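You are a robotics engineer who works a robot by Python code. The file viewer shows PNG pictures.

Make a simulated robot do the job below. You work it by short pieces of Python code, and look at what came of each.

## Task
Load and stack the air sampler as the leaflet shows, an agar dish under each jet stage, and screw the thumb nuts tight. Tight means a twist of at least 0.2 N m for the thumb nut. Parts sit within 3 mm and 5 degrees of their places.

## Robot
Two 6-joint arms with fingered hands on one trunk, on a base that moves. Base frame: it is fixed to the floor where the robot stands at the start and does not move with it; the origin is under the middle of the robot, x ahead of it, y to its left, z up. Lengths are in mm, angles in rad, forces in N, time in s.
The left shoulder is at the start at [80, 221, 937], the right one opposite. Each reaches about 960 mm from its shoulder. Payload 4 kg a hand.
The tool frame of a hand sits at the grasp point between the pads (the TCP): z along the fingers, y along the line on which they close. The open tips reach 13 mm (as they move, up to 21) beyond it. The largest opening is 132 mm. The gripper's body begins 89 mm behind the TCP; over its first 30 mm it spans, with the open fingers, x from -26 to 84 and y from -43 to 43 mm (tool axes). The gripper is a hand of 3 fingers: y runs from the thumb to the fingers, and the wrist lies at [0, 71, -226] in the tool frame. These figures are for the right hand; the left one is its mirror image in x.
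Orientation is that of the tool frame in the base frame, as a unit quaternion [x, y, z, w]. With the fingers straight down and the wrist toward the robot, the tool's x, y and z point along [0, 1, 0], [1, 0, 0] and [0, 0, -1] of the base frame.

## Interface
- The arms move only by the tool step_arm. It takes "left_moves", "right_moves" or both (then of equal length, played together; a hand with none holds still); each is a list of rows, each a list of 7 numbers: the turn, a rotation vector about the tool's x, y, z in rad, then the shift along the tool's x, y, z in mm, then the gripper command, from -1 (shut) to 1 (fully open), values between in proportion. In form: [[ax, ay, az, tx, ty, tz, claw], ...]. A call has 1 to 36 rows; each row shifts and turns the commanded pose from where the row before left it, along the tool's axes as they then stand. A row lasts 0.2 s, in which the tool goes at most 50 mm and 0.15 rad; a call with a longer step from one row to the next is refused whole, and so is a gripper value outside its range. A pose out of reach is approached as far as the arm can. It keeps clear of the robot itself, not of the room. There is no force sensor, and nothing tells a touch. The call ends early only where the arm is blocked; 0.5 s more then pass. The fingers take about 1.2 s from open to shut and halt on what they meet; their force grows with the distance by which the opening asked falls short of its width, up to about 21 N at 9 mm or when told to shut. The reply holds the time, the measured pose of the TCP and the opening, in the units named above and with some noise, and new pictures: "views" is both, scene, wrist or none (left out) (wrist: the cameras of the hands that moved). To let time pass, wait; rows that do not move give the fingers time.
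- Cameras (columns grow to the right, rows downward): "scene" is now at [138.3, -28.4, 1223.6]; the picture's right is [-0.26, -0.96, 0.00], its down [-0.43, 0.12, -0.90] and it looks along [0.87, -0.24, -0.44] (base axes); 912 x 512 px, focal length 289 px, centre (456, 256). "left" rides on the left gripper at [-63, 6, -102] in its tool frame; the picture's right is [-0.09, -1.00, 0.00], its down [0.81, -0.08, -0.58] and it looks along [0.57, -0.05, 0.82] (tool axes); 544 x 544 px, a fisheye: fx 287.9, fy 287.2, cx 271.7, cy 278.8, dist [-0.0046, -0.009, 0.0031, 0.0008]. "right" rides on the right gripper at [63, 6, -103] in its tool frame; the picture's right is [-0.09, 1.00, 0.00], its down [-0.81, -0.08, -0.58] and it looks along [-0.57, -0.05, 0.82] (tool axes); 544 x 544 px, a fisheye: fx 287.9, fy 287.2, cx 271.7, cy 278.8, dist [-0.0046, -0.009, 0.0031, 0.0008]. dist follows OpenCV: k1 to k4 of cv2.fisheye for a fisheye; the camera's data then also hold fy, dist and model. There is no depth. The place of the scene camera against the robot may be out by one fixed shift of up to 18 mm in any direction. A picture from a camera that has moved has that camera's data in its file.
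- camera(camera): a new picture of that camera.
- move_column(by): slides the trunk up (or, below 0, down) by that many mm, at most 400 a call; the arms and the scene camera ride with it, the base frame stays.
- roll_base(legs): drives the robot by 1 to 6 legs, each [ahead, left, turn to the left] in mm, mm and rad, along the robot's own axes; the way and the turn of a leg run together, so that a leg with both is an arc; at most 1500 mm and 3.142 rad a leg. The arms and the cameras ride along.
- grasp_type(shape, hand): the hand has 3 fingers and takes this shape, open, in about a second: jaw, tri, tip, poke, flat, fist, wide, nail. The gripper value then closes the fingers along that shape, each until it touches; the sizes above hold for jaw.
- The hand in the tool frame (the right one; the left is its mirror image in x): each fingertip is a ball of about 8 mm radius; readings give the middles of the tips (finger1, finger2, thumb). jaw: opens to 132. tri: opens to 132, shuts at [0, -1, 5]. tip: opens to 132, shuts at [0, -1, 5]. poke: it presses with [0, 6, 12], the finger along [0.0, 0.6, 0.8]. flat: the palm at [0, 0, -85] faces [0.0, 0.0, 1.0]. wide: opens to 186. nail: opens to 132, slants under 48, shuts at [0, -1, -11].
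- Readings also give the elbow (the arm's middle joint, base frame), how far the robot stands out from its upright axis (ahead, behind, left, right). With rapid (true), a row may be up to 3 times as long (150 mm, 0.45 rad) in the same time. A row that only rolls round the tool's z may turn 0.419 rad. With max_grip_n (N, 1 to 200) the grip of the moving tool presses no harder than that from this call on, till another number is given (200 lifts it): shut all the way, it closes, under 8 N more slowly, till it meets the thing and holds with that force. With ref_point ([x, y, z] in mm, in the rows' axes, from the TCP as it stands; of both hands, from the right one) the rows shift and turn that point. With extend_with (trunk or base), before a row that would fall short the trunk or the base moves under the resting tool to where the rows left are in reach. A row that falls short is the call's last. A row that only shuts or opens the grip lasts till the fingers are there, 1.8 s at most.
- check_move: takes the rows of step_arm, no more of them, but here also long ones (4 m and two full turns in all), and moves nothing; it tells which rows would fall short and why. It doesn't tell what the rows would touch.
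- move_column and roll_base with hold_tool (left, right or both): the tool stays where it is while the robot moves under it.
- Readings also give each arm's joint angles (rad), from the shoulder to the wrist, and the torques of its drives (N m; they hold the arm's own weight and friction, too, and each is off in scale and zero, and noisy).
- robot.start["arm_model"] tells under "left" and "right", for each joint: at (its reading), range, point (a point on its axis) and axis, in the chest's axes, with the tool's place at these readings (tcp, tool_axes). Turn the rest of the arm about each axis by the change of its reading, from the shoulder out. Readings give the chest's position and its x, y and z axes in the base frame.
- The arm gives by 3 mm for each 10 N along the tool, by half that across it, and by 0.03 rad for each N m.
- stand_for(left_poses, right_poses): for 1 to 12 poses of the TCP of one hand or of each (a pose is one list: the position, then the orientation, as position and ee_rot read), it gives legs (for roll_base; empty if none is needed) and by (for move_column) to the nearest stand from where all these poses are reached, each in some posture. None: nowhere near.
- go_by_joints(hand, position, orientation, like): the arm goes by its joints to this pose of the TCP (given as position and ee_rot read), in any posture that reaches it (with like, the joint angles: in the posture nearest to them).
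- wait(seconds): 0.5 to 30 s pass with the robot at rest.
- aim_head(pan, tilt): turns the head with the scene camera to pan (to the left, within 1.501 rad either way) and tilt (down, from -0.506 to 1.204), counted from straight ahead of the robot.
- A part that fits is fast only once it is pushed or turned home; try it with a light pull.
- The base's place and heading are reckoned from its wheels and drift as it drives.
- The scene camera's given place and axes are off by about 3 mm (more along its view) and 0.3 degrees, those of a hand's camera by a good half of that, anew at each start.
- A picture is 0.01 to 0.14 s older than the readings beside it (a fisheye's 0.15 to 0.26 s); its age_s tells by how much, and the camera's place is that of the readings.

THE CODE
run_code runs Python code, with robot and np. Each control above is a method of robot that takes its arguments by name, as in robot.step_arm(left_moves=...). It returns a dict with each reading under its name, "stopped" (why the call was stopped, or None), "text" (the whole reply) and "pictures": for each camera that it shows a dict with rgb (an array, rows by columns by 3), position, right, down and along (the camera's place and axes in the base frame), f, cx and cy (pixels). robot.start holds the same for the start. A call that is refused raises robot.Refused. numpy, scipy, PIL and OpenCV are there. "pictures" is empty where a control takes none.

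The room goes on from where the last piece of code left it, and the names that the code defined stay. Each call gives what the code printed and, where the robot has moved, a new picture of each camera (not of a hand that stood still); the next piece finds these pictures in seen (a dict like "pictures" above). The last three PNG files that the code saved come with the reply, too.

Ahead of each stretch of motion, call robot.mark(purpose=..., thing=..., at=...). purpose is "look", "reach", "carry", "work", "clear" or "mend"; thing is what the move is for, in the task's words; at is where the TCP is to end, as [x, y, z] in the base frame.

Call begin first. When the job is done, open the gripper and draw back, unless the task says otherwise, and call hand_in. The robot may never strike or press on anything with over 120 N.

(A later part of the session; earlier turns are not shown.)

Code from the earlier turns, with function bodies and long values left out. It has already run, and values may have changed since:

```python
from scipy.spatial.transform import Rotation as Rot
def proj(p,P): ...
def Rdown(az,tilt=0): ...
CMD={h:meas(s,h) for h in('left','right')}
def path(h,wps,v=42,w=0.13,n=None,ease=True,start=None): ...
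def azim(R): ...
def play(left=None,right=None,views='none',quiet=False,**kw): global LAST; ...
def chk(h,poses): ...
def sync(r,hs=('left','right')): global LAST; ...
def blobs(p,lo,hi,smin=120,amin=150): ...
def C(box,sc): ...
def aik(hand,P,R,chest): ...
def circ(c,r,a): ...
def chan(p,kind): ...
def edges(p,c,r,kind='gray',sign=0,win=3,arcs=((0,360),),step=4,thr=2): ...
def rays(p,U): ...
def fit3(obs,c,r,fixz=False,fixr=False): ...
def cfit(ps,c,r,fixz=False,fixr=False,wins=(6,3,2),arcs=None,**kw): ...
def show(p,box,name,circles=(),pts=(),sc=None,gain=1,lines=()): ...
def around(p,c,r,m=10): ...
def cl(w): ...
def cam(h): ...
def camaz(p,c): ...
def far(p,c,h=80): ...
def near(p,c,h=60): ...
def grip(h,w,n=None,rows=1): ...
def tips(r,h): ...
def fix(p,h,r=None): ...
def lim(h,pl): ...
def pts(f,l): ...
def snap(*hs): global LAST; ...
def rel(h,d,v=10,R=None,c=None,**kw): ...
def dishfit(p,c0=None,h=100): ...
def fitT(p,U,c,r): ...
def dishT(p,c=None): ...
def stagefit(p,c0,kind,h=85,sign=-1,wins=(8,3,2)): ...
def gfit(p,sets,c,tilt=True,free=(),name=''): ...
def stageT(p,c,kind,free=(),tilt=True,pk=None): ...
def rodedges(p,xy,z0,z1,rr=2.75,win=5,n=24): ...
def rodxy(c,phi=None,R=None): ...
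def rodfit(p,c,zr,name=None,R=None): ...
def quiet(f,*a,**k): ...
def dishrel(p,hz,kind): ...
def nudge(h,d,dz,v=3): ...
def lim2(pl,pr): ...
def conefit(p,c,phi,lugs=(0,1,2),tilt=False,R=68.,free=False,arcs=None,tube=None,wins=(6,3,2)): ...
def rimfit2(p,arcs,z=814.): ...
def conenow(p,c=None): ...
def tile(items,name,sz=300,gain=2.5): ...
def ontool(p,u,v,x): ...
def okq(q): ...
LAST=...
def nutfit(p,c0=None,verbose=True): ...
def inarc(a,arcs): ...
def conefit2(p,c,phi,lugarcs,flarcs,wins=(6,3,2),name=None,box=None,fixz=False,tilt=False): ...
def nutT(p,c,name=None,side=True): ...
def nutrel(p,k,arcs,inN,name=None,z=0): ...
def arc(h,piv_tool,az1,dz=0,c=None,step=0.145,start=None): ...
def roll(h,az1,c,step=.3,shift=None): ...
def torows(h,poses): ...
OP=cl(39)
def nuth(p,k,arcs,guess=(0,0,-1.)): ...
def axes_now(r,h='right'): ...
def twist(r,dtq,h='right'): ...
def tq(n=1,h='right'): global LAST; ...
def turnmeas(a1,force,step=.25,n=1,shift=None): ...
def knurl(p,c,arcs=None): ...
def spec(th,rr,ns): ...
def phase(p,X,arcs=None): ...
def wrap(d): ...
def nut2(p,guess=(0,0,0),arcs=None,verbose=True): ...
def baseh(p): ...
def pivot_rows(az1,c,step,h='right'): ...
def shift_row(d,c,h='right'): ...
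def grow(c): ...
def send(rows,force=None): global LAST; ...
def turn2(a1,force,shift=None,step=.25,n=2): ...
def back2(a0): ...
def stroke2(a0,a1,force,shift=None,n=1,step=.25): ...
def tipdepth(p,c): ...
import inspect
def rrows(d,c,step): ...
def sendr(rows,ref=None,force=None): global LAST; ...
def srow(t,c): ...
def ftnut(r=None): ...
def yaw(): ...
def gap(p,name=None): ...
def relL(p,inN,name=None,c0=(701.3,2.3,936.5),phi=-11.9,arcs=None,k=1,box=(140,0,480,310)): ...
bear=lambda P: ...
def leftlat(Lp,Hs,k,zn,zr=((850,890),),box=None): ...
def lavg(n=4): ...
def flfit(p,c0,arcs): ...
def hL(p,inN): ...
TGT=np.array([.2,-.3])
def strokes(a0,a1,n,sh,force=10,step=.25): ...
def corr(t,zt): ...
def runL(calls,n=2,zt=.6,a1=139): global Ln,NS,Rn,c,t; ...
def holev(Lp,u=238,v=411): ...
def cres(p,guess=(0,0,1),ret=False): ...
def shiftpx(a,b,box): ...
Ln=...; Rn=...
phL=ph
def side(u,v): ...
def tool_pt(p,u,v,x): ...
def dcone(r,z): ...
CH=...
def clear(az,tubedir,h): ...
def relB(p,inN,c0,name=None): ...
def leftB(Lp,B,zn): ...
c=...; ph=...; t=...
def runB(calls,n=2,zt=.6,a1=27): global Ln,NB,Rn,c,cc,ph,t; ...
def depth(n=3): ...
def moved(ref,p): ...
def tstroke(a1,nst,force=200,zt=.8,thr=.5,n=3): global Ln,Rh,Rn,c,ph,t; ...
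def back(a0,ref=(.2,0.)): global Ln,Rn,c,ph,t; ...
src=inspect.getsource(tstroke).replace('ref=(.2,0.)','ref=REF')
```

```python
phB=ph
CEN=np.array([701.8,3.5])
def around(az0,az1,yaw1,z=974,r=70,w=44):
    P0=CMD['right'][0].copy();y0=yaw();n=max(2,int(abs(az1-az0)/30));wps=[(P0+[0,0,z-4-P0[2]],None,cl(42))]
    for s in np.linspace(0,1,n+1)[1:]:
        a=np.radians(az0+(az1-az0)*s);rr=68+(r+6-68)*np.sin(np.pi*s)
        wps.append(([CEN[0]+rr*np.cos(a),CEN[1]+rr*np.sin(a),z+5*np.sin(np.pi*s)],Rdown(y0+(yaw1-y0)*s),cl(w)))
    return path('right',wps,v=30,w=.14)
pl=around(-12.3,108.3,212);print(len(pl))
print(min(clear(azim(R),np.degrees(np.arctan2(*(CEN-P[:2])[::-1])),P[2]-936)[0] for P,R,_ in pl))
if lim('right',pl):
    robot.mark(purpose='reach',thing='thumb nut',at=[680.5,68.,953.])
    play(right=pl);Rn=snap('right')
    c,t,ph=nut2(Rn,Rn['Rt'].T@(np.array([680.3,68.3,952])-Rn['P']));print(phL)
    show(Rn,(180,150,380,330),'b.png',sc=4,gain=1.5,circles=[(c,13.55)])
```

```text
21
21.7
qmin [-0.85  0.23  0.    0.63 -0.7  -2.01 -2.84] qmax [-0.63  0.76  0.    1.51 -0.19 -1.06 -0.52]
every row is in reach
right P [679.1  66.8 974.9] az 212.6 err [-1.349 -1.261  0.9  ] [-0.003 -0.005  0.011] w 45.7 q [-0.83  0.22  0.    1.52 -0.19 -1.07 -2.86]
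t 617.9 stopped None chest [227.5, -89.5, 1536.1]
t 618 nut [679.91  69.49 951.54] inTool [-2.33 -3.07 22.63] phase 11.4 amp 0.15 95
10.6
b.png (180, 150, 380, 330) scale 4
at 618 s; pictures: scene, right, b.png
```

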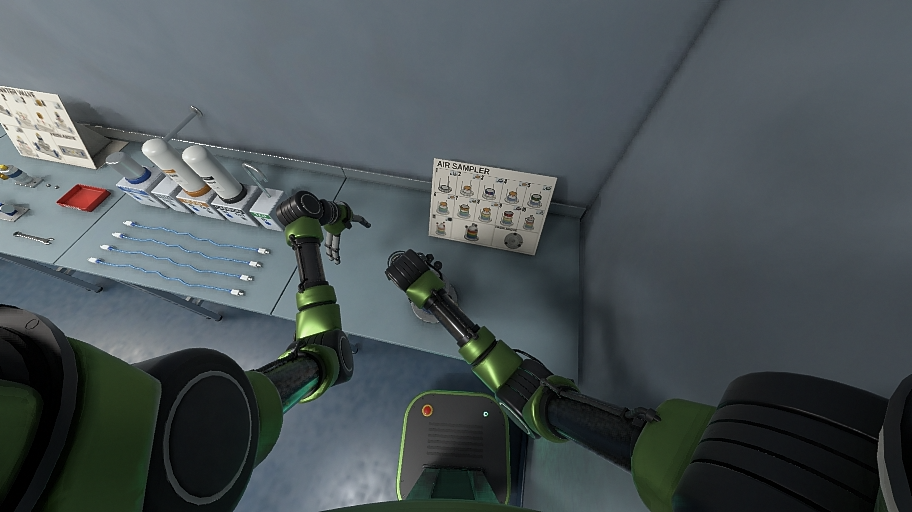

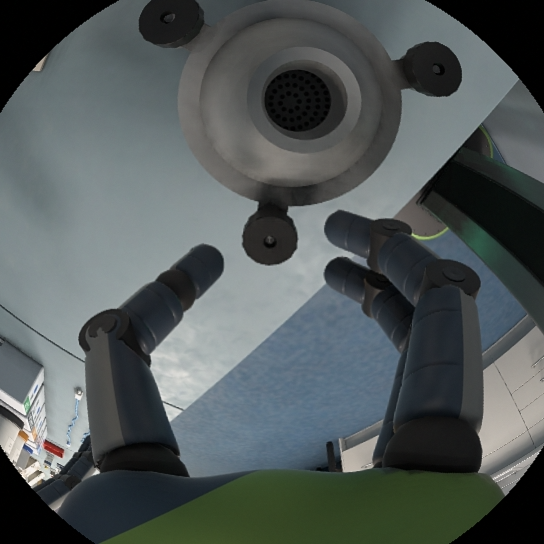

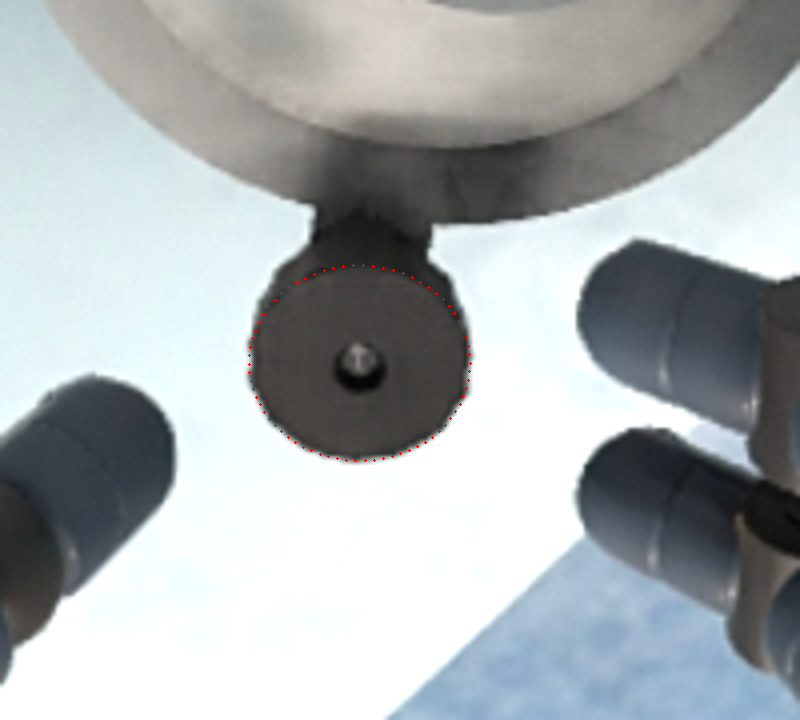

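```python
def down(zt=.4):
    global c,t,ph,Rn
    d=Rn['Rt']@np.array([t[0]-TGT[0],t[1]-TGT[1],t[2]-zt]);P0=CMD['right'][0].copy()
    play(right=path('right',[(P0+[d[0],d[1],d[2]*.45],None,cl(41)),(P0+d,None,OP)],v=10),quiet=True)
    Rn=snap('right');c,t,ph=nut2(Rn,(0,0,zt))
down()
robot.mark(purpose='work',thing='thumb nut',at=[680.5,68.,952.5])
mv=tstroke(144,4,zt=.4,thr=1.0);depth();print(gap(Ln))
show(Rh,(180,150,380,330),'b.png',sc=4,gain=1.5)
show(Ln,(215,300,360,445),'c.png',sc=6,gain=1.3)
```

```text
t 620 nut [680.49  69.59 951.09] inTool [ 0.42 -0.42  0.15] phase 11.2 amp 0.119 95
grip [[11.6, 16.9, 4.6], [-11.9, 16.1, 5.1], [0.2, -17.6, 3.4]] [-1.64, 14.17, 0.57, 6.85, -0.02, 0.33, -0.1]
  yaw 195 meas 196.1 moved [ 0.    0.18 -0.01 -0.03] [-2.74, 14.96, 0.49, 6.45, 0.1, 0.03, 0.02]
  yaw 178 meas 179.0 moved [ 0.01 -0.01  0.   -0.03] [-3.0, 14.89, 0.37, 5.85, -0.01, -0.21, -0.04]
  yaw 161 meas 162.0 moved [-0.   -0.    0.01 -0.02] [-2.15, 16.97, 0.38, 6.11, -0.35, -0.01, 0.03]
  yaw 144 meas 144.9 moved [ 0.   -0.02 -0.   -0.38] [-3.07, 18.52, 0.62, 6.37, -0.1, 0.25, 0.2]
held [0.05 0.28 0.15] free [-0.42  0.02 -0.12] twist 0.14 side ~2.6 N [[11.5, 16.5, 4.0], [-11.9, 16.1, 5.1], [0.2, -17.6, 3.4]] moved [-0.   -0.02 -0.   -0.1 ]
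t 630 nut [680.65  68.64 952.08] inTool [ 0.66 -0.75  0.15] phase 1.5 amp 0.116 95
hand turned 68.0, expected phase 20.3, seen 1.5
depth 2.39 / 2.35
0.01
b.png (180, 150, 380, 330) scale 4
c.png (215, 300, 360, 445) scale 6
at 630 s; pictures: scene, right, b.png, c.png
```

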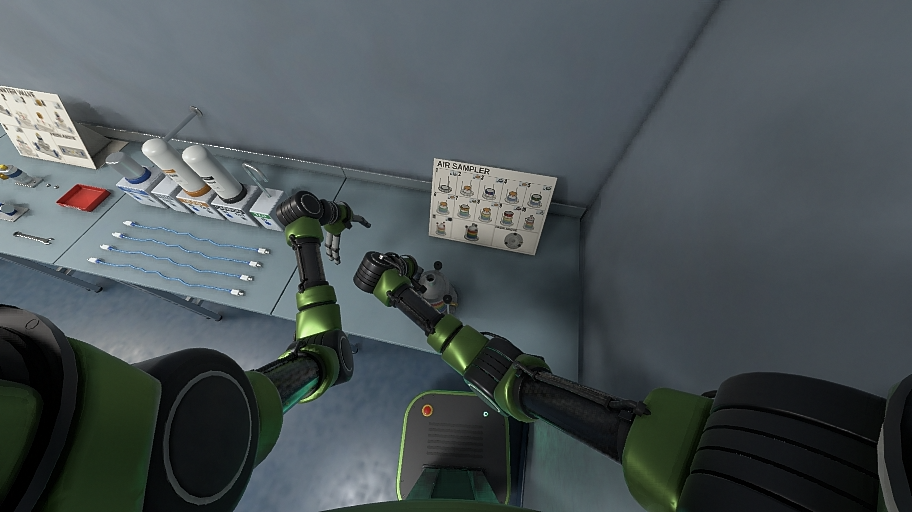

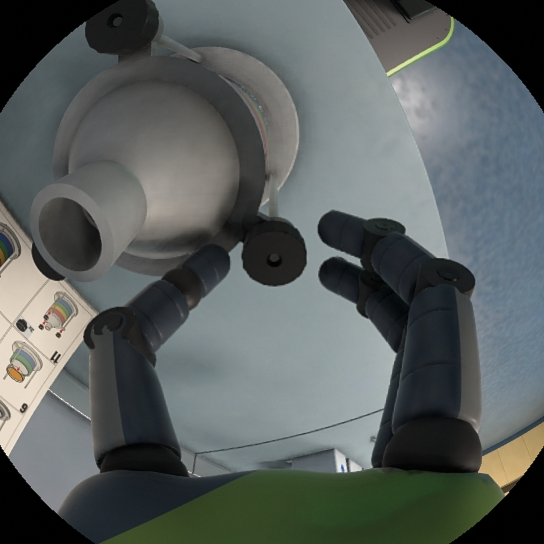

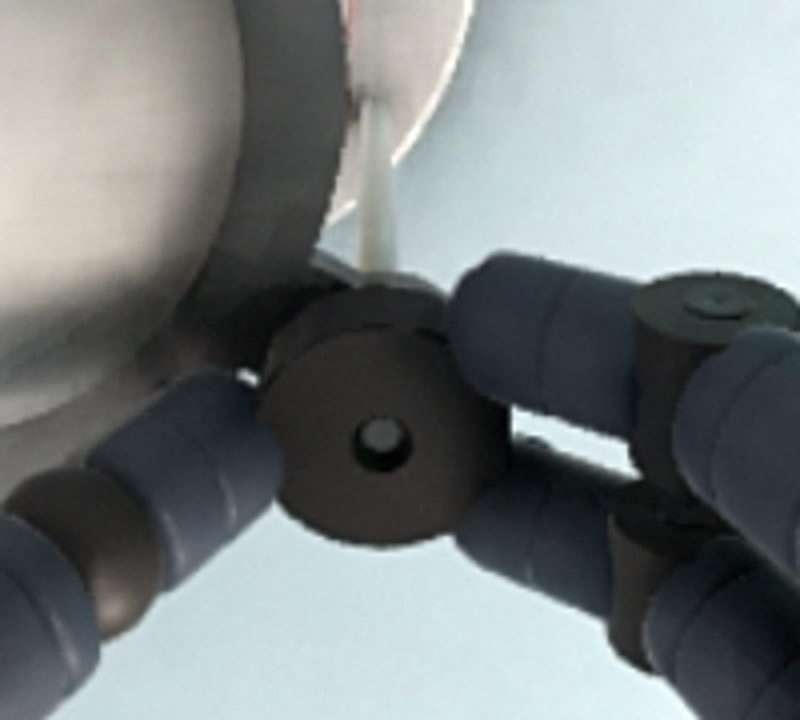

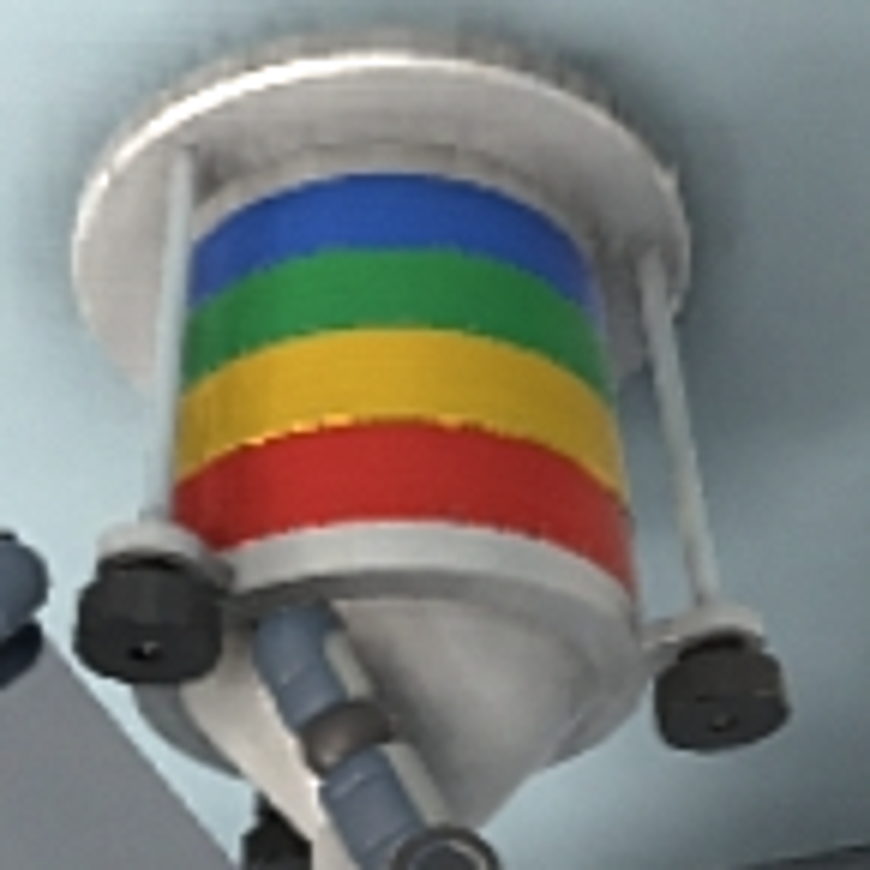

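```python
back(213)
mv=tstroke(145,4,zt=.3,thr=1.0);print(gap(Ln))
```

```text
t 632 nut [681.21  68.66 952.63] inTool [ 0.5  -0.16 -0.04] phase 2.2 amp 0.086 95
grip [[12.7, 17.1, 4.7], [-11.7, 16.0, 5.1], [0.4, -18.1, 2.9]] [-2.0, 13.23, 0.59, 7.18, 0.11, 0.17, -0.08]
  yaw 196 meas 197.1 moved [-0.01  0.06  0.   -0.  ] [-2.02, 15.46, 0.54, 7.06, -0.04, 0.11, 0.05]
  yaw 179 meas 180.1 moved [ 0.    0.12 -0.    0.12] [-2.01, 15.05, 0.54, 6.27, 0.13, -0.21, 0.0]
  yaw 162 meas 163.3 moved [-0.01  0.04 -0.   -0.12] [-2.69, 16.58, 0.34, 6.82, -0.15, -0.38, -0.07]
  yaw 145 meas 146.1 moved [ 0.   -0.05  0.   -0.  ] [-2.06, 19.09, 0.49, 6.59, 0.06, 0.23, 0.23]
held [-0.05  0.32  0.27] free [-0.43  0.03 -0.11] twist 0.23 side ~2.6 N [[12.1, 15.9, 4.3], [-12.1, 14.8, 4.0], [0.4, -18.4, 4.2]] moved [-0.   -0.01  0.   -0.08]
t 643 nut [680.55  68.   951.66] inTool [ 0.56 -0.18  0.43] phase 23.4 amp 0.137 95
hand turned 68.0, expected phase 11.3, seen 23.4
-0.01
at 643 s; pictures: scene
```

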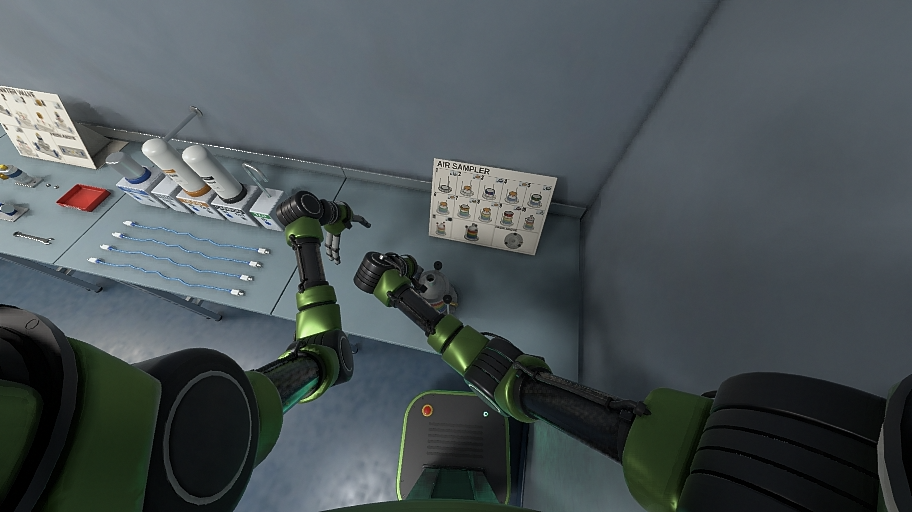

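```python
back(213)
mv=tstroke(145,4,zt=.3,thr=1.0);print(gap(Ln))
show(Ln,(215,300,360,445),'c.png',sc=6,gain=1.3)
```

```text
t 645 nut [680.45  70.2  950.59] inTool [-0.77 -0.79  0.57] phase 24.4 amp 0.102 95
grip [[12.3, 16.0, 5.1], [-11.7, 14.7, 5.5], [0.2, -19.3, 2.8]] [-1.33, 15.61, 0.42, 7.09, -0.16, 0.77, -0.08]
  yaw 196 meas 197.1 moved [-0.   -0.   -0.   -0.01] [-1.69, 16.72, 0.62, 7.33, -0.27, 0.59, 0.11]
  yaw 179 meas 180.2 moved [ 0.   -0.05 -0.   -0.05] [-3.2, 16.39, 0.68, 7.31, 0.16, 0.43, 0.35]
  yaw 162 meas 163.5 moved [ 0.   -0.01 -0.   -0.1 ] [-1.71, 18.06, 0.7, 6.71, -0.27, 0.25, 0.33]
  yaw 145 meas 146.1 moved [ 0.   -0.01 -0.    0.01] [-2.31, 20.45, 0.62, 7.63, -0.15, 0.38, 0.42]
held [-0.17  0.42  0.42] free [-0.44  0.   -0.12] twist 0.34 side ~3.1 N [[11.9, 15.2, 5.5], [-11.7, 14.7, 5.5], [-0.1, -18.3, 4.1]] moved [-0.02  0.05  0.    0.  ]
t 656 nut [679.66  69.26 951.7 ] inTool [ 0.5  -0.66  0.65] phase 24.9 amp 0.116 95
hand turned 68.0, expected phase 7.8, seen 24.9
0.01
c.png (215, 300, 360, 445) scale 6
at 656 s; pictures: scene, c.png
```

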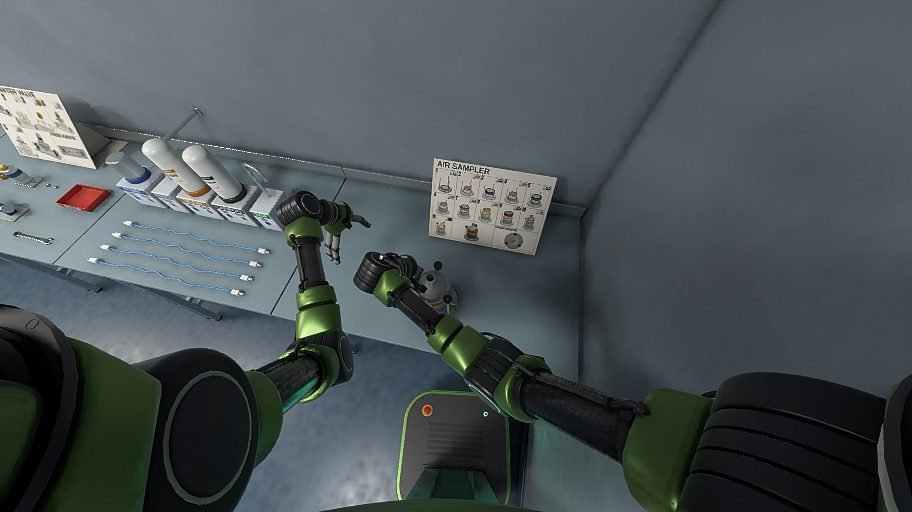

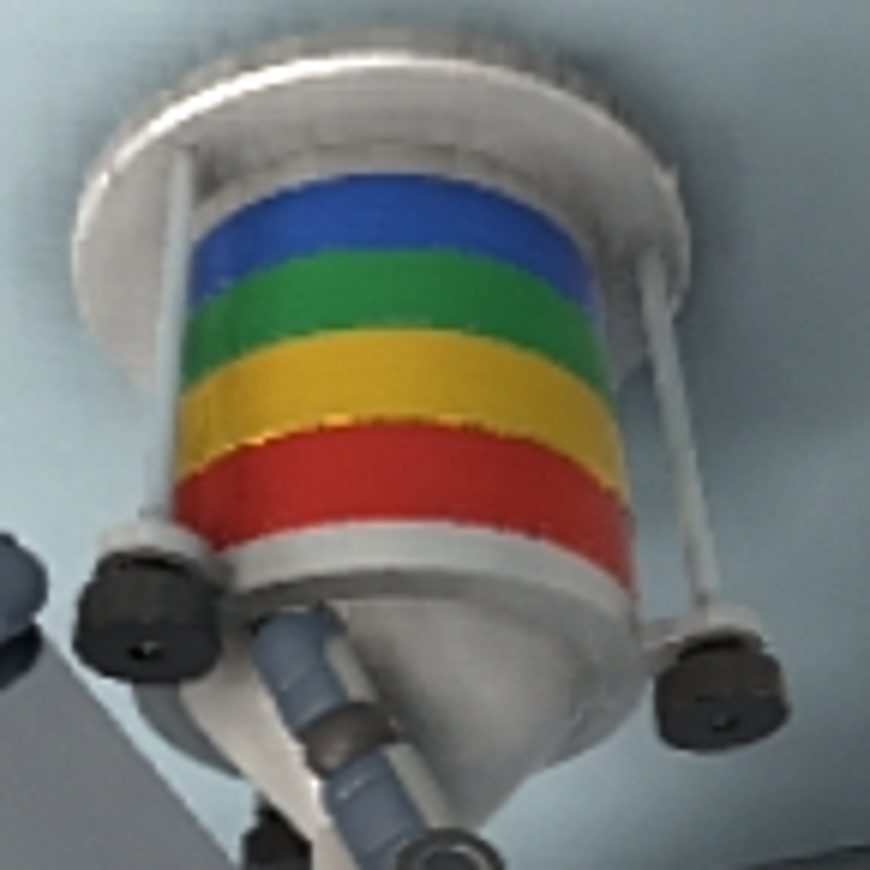

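```python
phL=ph
def clearP(P,R):
    best=99
    for k,ch in CH.items():
        ch=np.array(ch,float);ch[:,1]+=np.sign(ch[:,1])*np.array([3,2.5,2])
        for i in range(2):
            for s in np.linspace(0,1,8):
                q=ch[i]*(1-s)+ch[i+1]*s;w=P+R@q[:3];best=min(best,dcone(np.linalg.norm(w[:2]-CEN),w[2]-936)-q[3])
    return round(best,1)
pl=around(108.3,228,194,r=80);print(len(pl),[clearP(P,R) for P,R,_ in pl])
if lim('right',pl):
    robot.mark(purpose='reach',thing='thumb nut',at=[656.,-47.,953.])
    play(right=pl);Rn=snap('right')
    c,t,ph=nut2(Rn,Rn['Rt'].T@(np.array([656,-47.5,952])-Rn['P']))
    show(Rn,(180,150,380,330),'b.png',sc=4,gain=1.5,circles=[(c,13.55)])
```

```text
8 [np.float64(14.4), np.float64(14.0), np.float64(16.0), np.float64(12.9), np.float64(13.6), np.float64(15.8), np.float64(12.8), np.float64(14.2)]
qmin [-0.97 -0.02  0.    1.23 -0.7  -1.6  -2.64] qmax [-0.71  0.4   0.    1.81 -0.32 -1.16 -1.64]
every row is in reach
right P [658.6 -46.6 975.3] az 194.7 err [2.301 0.434 1.3  ] [ 0.002 -0.001  0.012] w 44.5 q [-0.72 -0.    0.    1.8  -0.32 -1.17 -2.66]
t 657.7 stopped None chest [225.8, -90.6, 1537.3]
t 658 nut [655.27 -47.55 951.45] inTool [ 1.44  1.74 22.04] phase 17.8 amp 0.141 95
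b.png (180, 150, 380, 330) scale 4
at 658 s; pictures: scene, right, b.png
```

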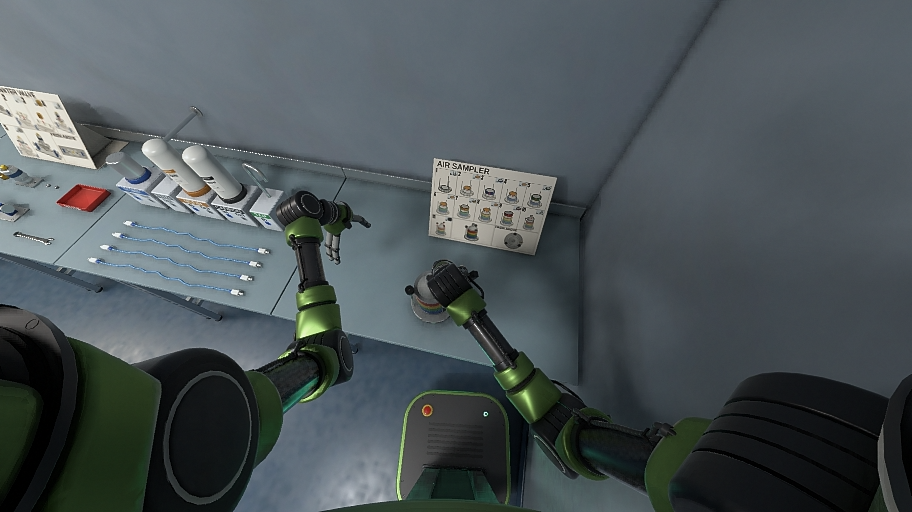

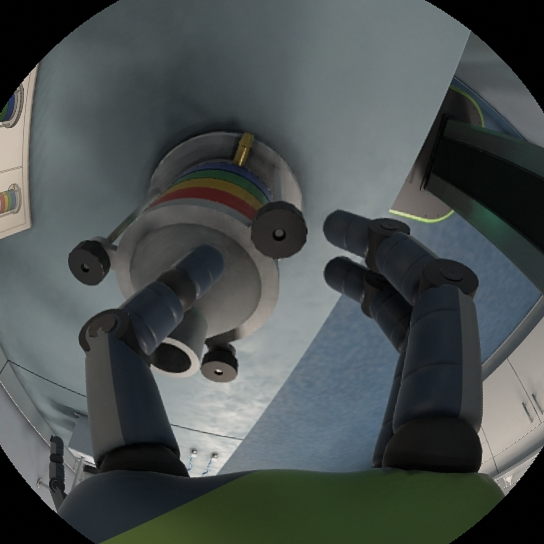

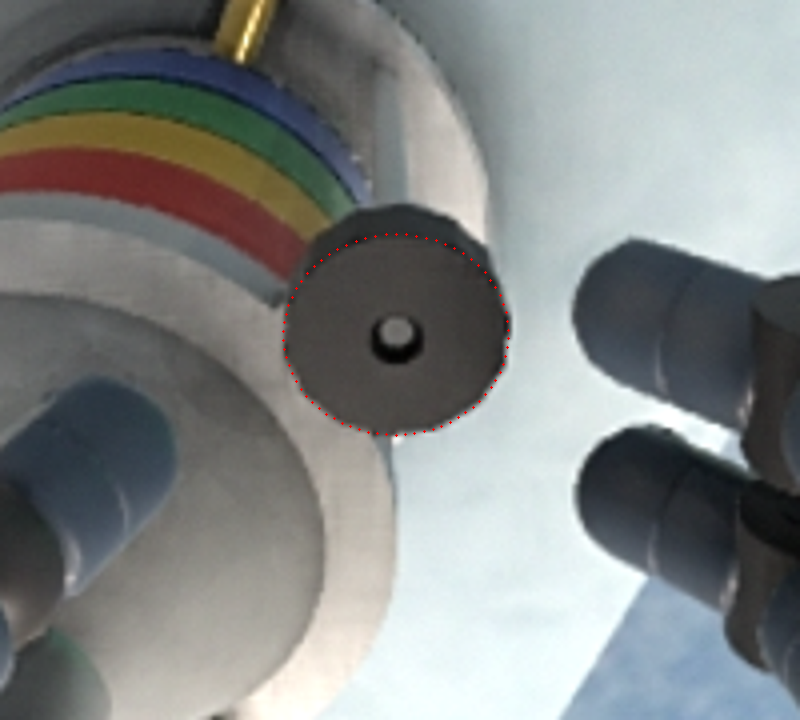

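```python
down()
robot.mark(purpose='work',thing='thumb nut',at=[656.,-47.,952.5])
mv=tstroke(116,4,zt=.4,thr=1.0);print(gap(Ln))
```

```text
t 660 nut [656.47 -47.89 952.17] inTool [-0.79  0.12  1.16] phase 18.0 amp 0.142 95
grip [[12.1, 16.9, 4.5], [-12.3, 15.9, 4.7], [-0.6, -16.8, 3.1]] [-2.07, 10.33, 0.81, 6.99, -0.15, 0.33, -0.06]
  yaw 174 meas 175.5 moved [-0.05  0.09 -0.   -0.07] [-2.87, 9.94, 0.67, 6.31, 0.03, -0.1, -0.04]
  yaw 155 meas 155.9 moved [ 0.    0.    0.   -0.11] [-3.72, 11.41, 0.55, 6.23, 0.34, 0.02, 0.04]
  yaw 136 meas 136.3 moved [-0.    0.44  0.   -0.16] [-3.36, 12.48, 0.54, 5.97, 0.25, -0.16, -0.15]
  yaw 116 meas 117.0 moved [-0.08  0.33 -0.01 -0.03] [-2.3, 14.69, 0.37, 6.38, 0.1, 0.04, 0.1]
held [0.03 0.12 0.06] free [-0.36 -0.1  -0.12] twist 0.12 side ~2.4 N [[12.1, 15.8, 4.6], [-12.0, 16.4, 5.0], [-0.6, -16.8, 3.1]] moved [-0.01  0.13  0.05 -0.08]
t 670 nut [655.23 -48.87 951.27] inTool [ 0.69 -0.45  0.1 ] phase 21.3 amp 0.068 81
hand turned 78.0, expected phase 17.1, seen 21.3
-0.01
at 670 s; pictures: scene, right
```

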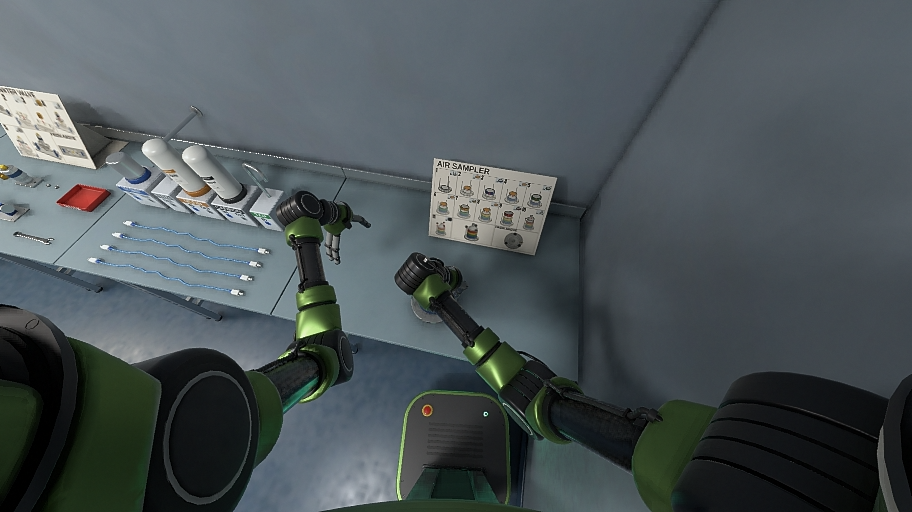

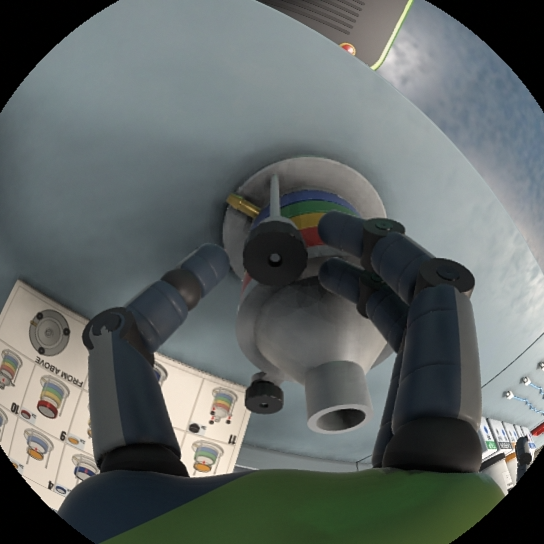

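```python
back(194)
mv=tstroke(116,3,zt=.3,thr=1.0);print(gap(Ln))
```

```text
t 672 nut [656.28 -47.03 951.65] inTool [-1.2   0.22  0.4 ] phase 21.2 amp 0.106 95
grip [[11.9, 18.5, 5.8], [-12.0, 14.8, 6.5], [0.0, -21.9, 4.3]] [-1.2, 9.97, 0.61, 6.75, -0.29, 0.54, -0.18]
  yaw 168 meas 169.0 moved [-0.    0.14 -0.02 -0.09] [-2.59, 12.66, 0.38, 7.54, -0.27, 0.32, 0.13]
  yaw 142 meas 143.0 moved [0.   0.12 0.02 0.07] [-2.15, 14.03, 0.61, 8.3, -0.39, 0.31, 0.27]
  yaw 116 meas 117.5 moved [ 0.04 -0.02 -0.01  0.56] [-0.86, 14.56, 0.7, 6.37, -0.34, -0.16, 0.24]
held [-0.47 -0.05  0.21] free [-0.39 -0.11 -0.09] twist 0.27 side ~1.0 N [[12.1, 14.3, 4.3], [-12.2, 14.8, 5.3], [0.1, -19.5, 2.8]] moved [-0.    0.06  0.   -0.  ]
t 681 nut [654.61 -48.23 952.4 ] inTool [ 0.06 -0.97 -0.34] phase 14.2 amp 0.158 80
hand turned 78.0, expected phase 20.3, seen 14.2
-0.01
at 681 s; pictures: scene
```

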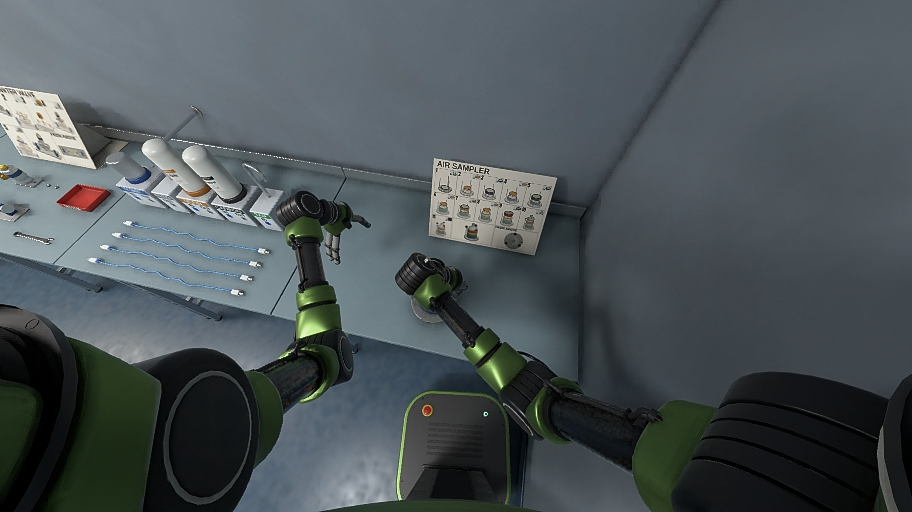

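```python
back(190)
mv=tstroke(122,3,zt=.3,thr=1.0);print(gap(Ln))
show(Ln,(215,300,360,470),'c.png',sc=6,gain=1.3)
```

```text
t 683 nut [655.6  -49.45 951.46] inTool [ 0.69 -0.33 -0.7 ] phase 17.2 amp 0.129 95
grip [[11.3, 14.7, 4.9], [-12.0, 15.2, 4.5], [0.7, -18.8, 2.6]] [-2.1, 10.01, 0.25, 7.0, 0.03, 0.27, -0.16]
  yaw 167 meas 168.9 moved [ 0.   -0.01 -0.   -0.24] [-1.75, 12.46, 0.66, 7.1, 0.08, 0.38, 0.36]
  yaw 145 meas 145.7 moved [-0.05 -0.4   0.   -0.24] [-1.18, 15.44, 0.2, 7.64, -0.56, 0.79, 0.42]
  yaw 122 meas 123.0 moved [ 0.08 -1.7   1.17 -0.49] [0.31, 17.83, 0.63, 7.4, -1.43, 1.33, 0.79]
held [-1.44  1.48  0.82] free [-0.4  -0.03 -0.12] twist 0.27 side ~8.5 N [[11.9, 9.8, 3.7], [-12.0, 19.0, 6.5], [0.0, -16.9, 3.4]] moved [ 0.05 -1.48  0.76 -0.44]
t 694 nut [655.81 -44.84 951.52] inTool [-1.77  1.59  0.32] phase 0.6 amp 0.25 72
hand turned 68.0, expected phase 0.6, seen 0.6
-0.08
c.png (215, 300, 360, 470) scale 6
at 694 s; pictures: scene, right, c.png
```

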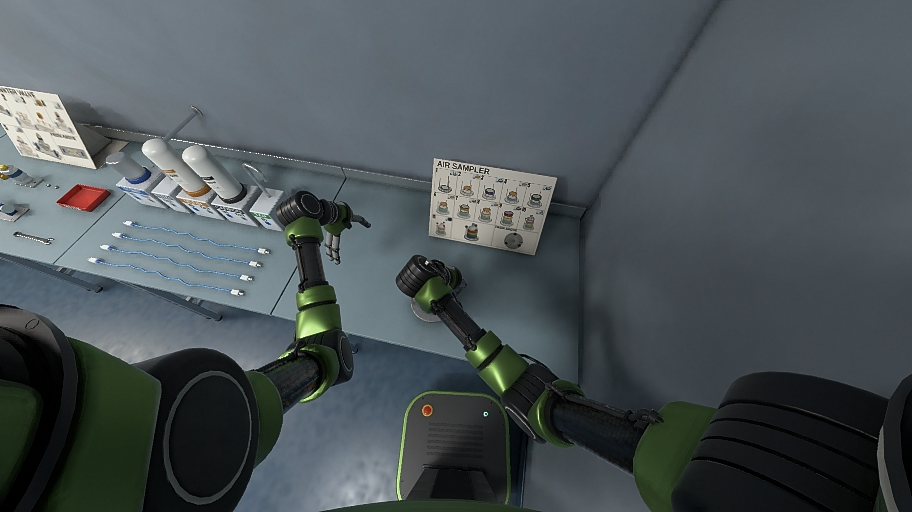

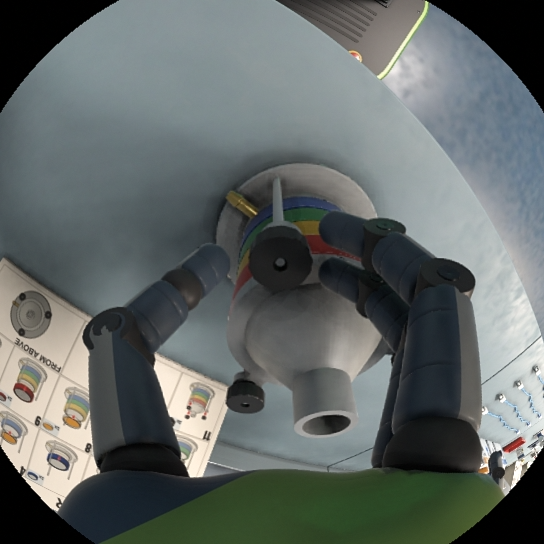

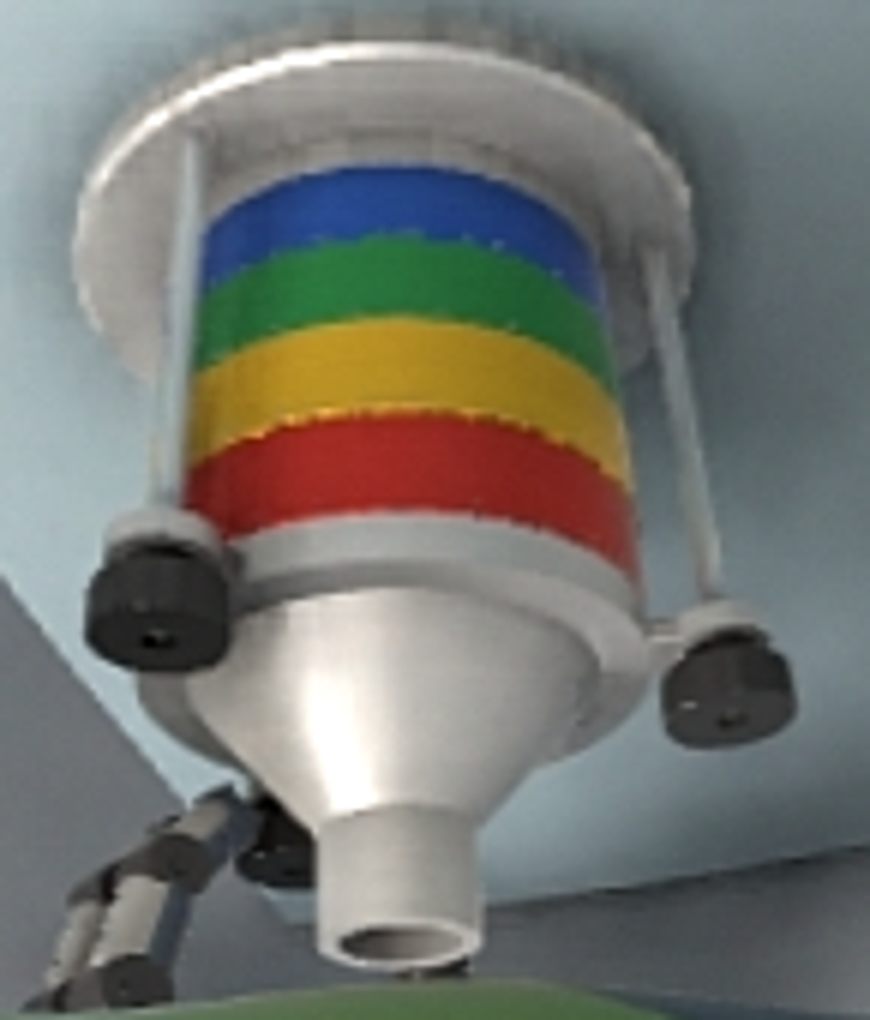

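```python
phR=ph
def tw_at(P,az,d):
    q=aik('right',P,Rdown(az),np.array(LAST['chest position']));r=dict(LAST);r['right_joint angles']=list(q);r['right_ee_rot']=list(Rot.from_matrix(Rdown(az)).as_quat())
    return round(twist(r,np.r_[0,0,0,0,d]),2)
print(tw_at([656,-47,952],167,[.44,.13,.48]),tw_at([656,-47,952],145,[-.14,.76,.54]))
CEN=np.array([703.,5.5])
pl=around(228,347,106,r=90);print(len(pl),[float(clearP(P,R)) for P,R,_ in pl])
if lim('right',pl):
    robot.mark(purpose='reach',thing='thumb nut',at=[769.5,-10.,953.])
    play(right=pl);Rn=snap('right')
    c,t,ph=nut2(Rn,Rn['Rt'].T@(np.array([769.3,-10,952])-Rn['P']));print(phB)
    show(Rn,(180,150,380,330),'b.png',sc=4,gain=1.5,circles=[(c,13.55)])
```

```text
0.35 0.23
8 [19.3, 22.6, 24.8, 20.7, 22.8, 15.8, 15.8, 16.5]
qmin [-0.79  0.19  0.    0.97 -0.71 -1.85 -1.54] qmax [-0.62  0.58  0.    1.56 -0.65 -1.8  -1.24]
every row is in reach
right P [767.5  -7.9 972.9] az 107.0 err [-1.757  1.897 -1.1  ] [-0.002 -0.002  0.018] w 43.5 q [-0.7   0.57  0.    0.99 -0.66 -1.82 -1.25]
t 695.8 stopped None chest [226.5, -90.2, 1536.6]
t 696 nut [771.1  -10.77 952.28] inTool [-3.65 -4.27 21.74] phase 13.8 amp 0.08 95
14.9
b.png (180, 150, 380, 330) scale 4
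at 696 s; pictures: scene, right, b.png
```

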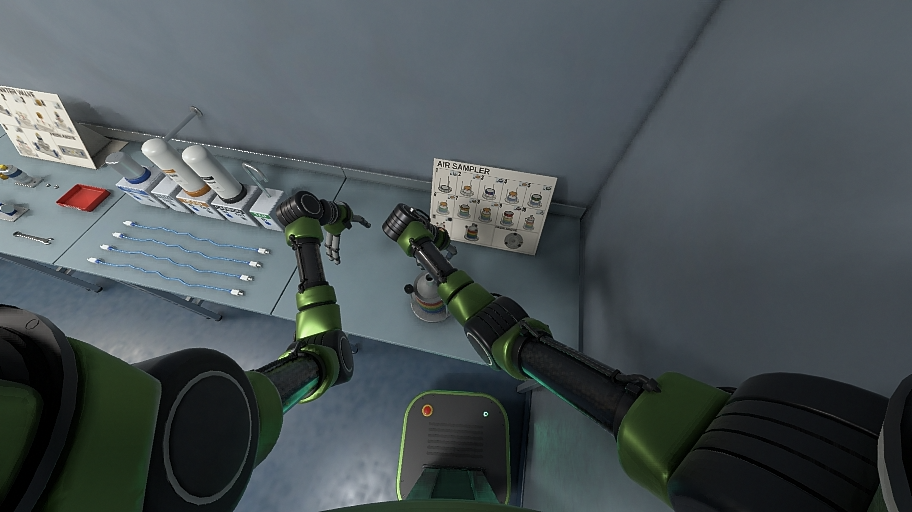

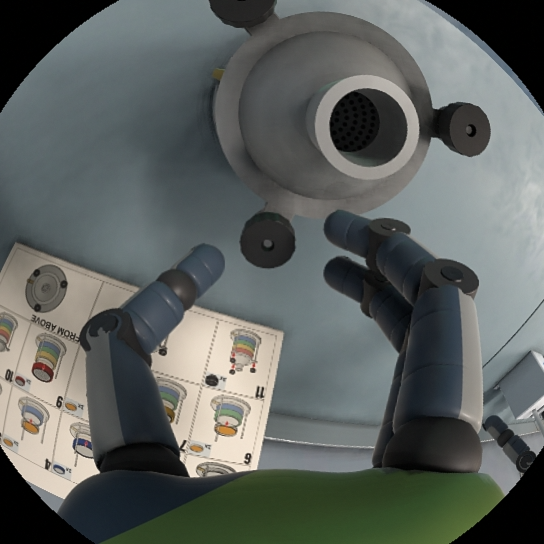

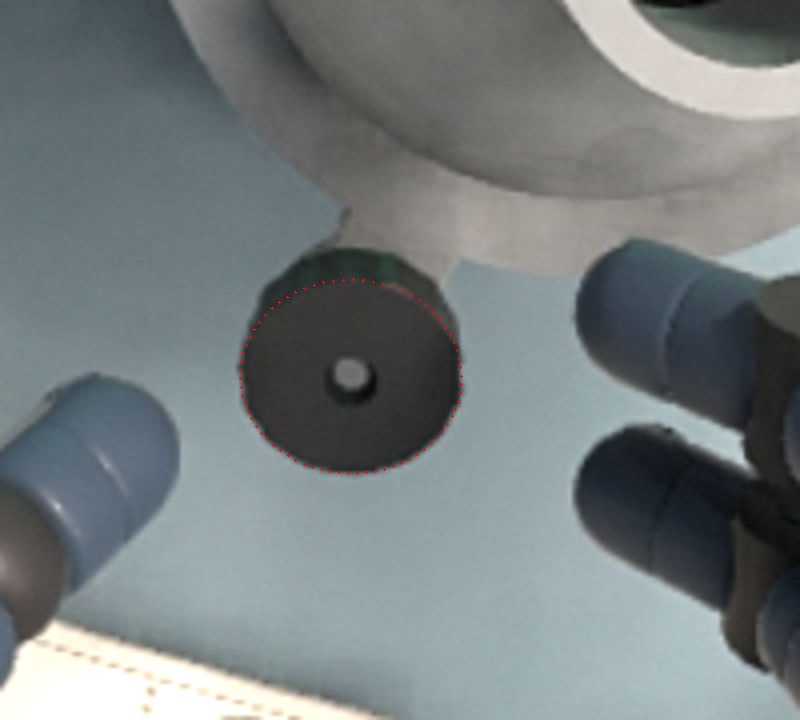

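```python
down(.3)
robot.mark(purpose='work',thing='thumb nut',at=[771.,-11.,952.5])
mv=tstroke(76,1,zt=.3,thr=1.0,n=4);print(gap(Ln))
```

```text
t 698 nut [770.18 -10.59 951.64] inTool [ 1.21 -0.61  0.97] phase 15.0 amp 0.074 95
grip [[12.6, 16.1, 5.1], [-11.6, 15.4, 5.2], [-0.1, -18.7, 3.7]] [-3.27, 22.87, 0.37, 6.86, -0.14, 0.25, 0.04]
  yaw 76 meas 77.3 moved [ 0.   -0.    0.22  0.46] [0.28, 25.93, 0.45, 7.25, -0.92, 0.91, 0.71]
held [-1.06  0.86  0.68] free [-0.22 -0.39 -0.14] twist 0.28 side ~7.0 N [[12.0, 12.7, 4.7], [-13.0, 17.0, 6.4], [-0.1, -18.7, 3.7]] moved [-0.  0.  0. -0.]
t 708 nut [769.35 -11.4  951.34] inTool [ 0.81 -0.27 -0.51] phase 13.9 amp 0.094 96
hand turned 30.0, expected phase 10.7, seen 13.9
-0.11
at 708 s; pictures: scene, right
```

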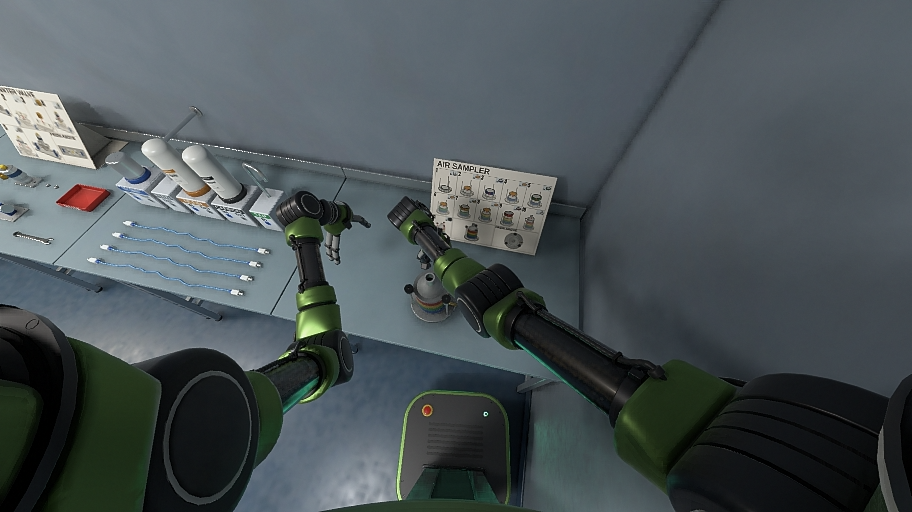

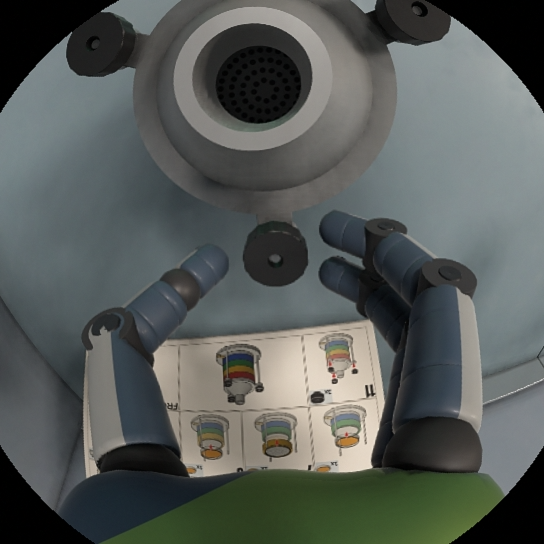

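```python
P0=CMD['right'][0].copy()
pl=path('right',[(P0+[0,0,24],None,None),(P0+[6,-25,62],Rdown(82),cl(48)),([735,-150,1030],Rdown(115),cl(95)),([660,-275,1015],Rdown(155),1.)],v=42)
print(len(pl),[float(clearP(P,R)) for P,R,_ in pl[:7]])
if lim('right',pl):
    robot.mark(purpose='clear',thing='thumb nut',at=[660.,-275.,1015.])
    play(right=pl);RZ_=snap('right');LZ=lavg(4)
    u,v=proj(RZ_,[703,5,880])[0];u,v=int(u),int(v);print(u,v)
    show(RZ_,(u-80,v-85,u+80,v+95),'a.png',sc=6,gain=1.3)
    show(LZ,(215,295,360,470),'b.png',sc=6,gain=1.2);print(gap(LZ))
    pS=robot.camera(camera='scene')['pictures']['scene'];show(pS,(380,140,600,350),'c.png',sc=5)
```

```text
13 [26.8, 45.9, 49.3, 56.1, 69.0, 87.3, 99.0]
qmin [-0.65 -0.2   0.    0.72 -0.74 -2.07 -2.51] qmax [-0.22  0.72  0.    2.11 -0.42 -1.34 -0.75]
right hand would fall short: row 2, 3, 4, 5, 6 (row 2: joint 5 at its end (1 is at the shoulder); short by 30.0 mm and 0.052 rad; another posture of the arm reaches the last pose; with extend_with the robot looks for a place from which the rows are in reach)
at 708 s; pictures: scene
```

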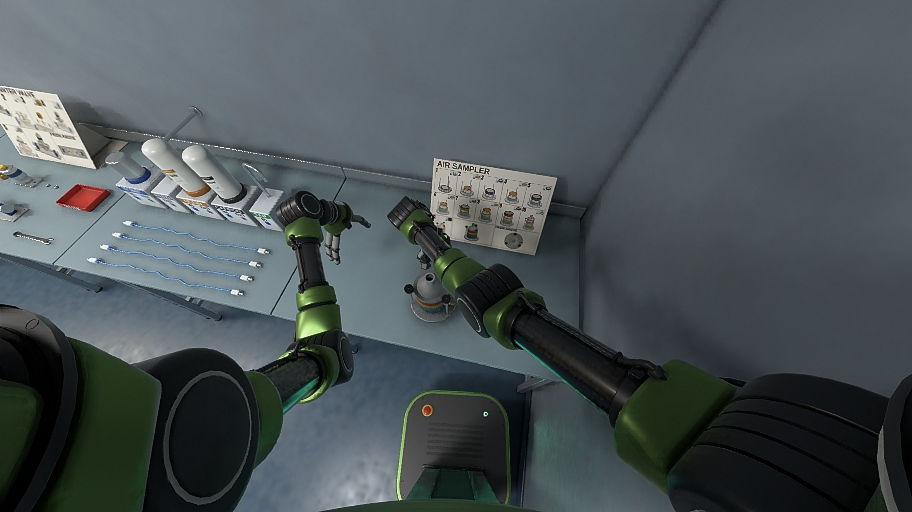

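```python
pl=path('right',[(P0+[0,0,22],Rdown(88),None),(P0+[6,-35,38],Rdown(104),cl(48)),([745,-160,1005],Rdown(130),cl(95)),([660,-275,1010],Rdown(155),1.)],v=42)
print(len(pl),[float(clearP(P,R)) for P,R,_ in pl[:7]],[P.round(0) for P,R,_ in pl[:6]])
if lim('right',pl):
    robot.mark(purpose='clear',thing='thumb nut',at=[660.,-275.,1010.])
    play(right=pl);RZ_=snap('right');LZ=lavg(4)
    u,v=proj(RZ_,[703,5,880])[0];u,v=int(u),int(v);print(u,v)
    show(RZ_,(u-80,v-85,u+80,v+95),'a.png',sc=6,gain=1.3)
    show(LZ,(215,295,360,470),'b.png',sc=6,gain=1.2);print(gap(LZ))
    pS=robot.camera(camera='scene')['pictures']['scene'];show(pS,(380,140,600,350),'c.png',sc=5)
```

```text
12 [13.2, 24.1, 29.8, 31.7, 35.8, 54.4, 75.9] [array([774., -11., 960.]), array([774., -11., 973.]), array([776., -19., 981.]), array([779., -39., 988.]), array([778., -63., 994.]), array([769., -95., 998.])]
qmin [-0.66 -0.2   0.    0.68 -0.71 -1.92 -2.5 ] qmax [-0.22  0.72  0.    2.1  -0.42 -1.33 -0.79]
every row is in reach
right P [ 663.6 -278.2 1009.9] az 155.9 err [ 3.6 -3.2 -0.1] [0.003 0.002 0.016] w 132.1 q [-0.22 -0.19  0.    2.09 -0.4  -1.33 -2.53]
t 711.8 stopped None chest [226.3, -91.1, 1535.5]
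345 375
a.png (265, 290, 425, 470) scale 6
b.png (215, 295, 360, 470) scale 6
0.04
c.png (380, 140, 600, 350) scale 5
at 712 s; pictures: scene, right, a.png, b.png, c.png
```

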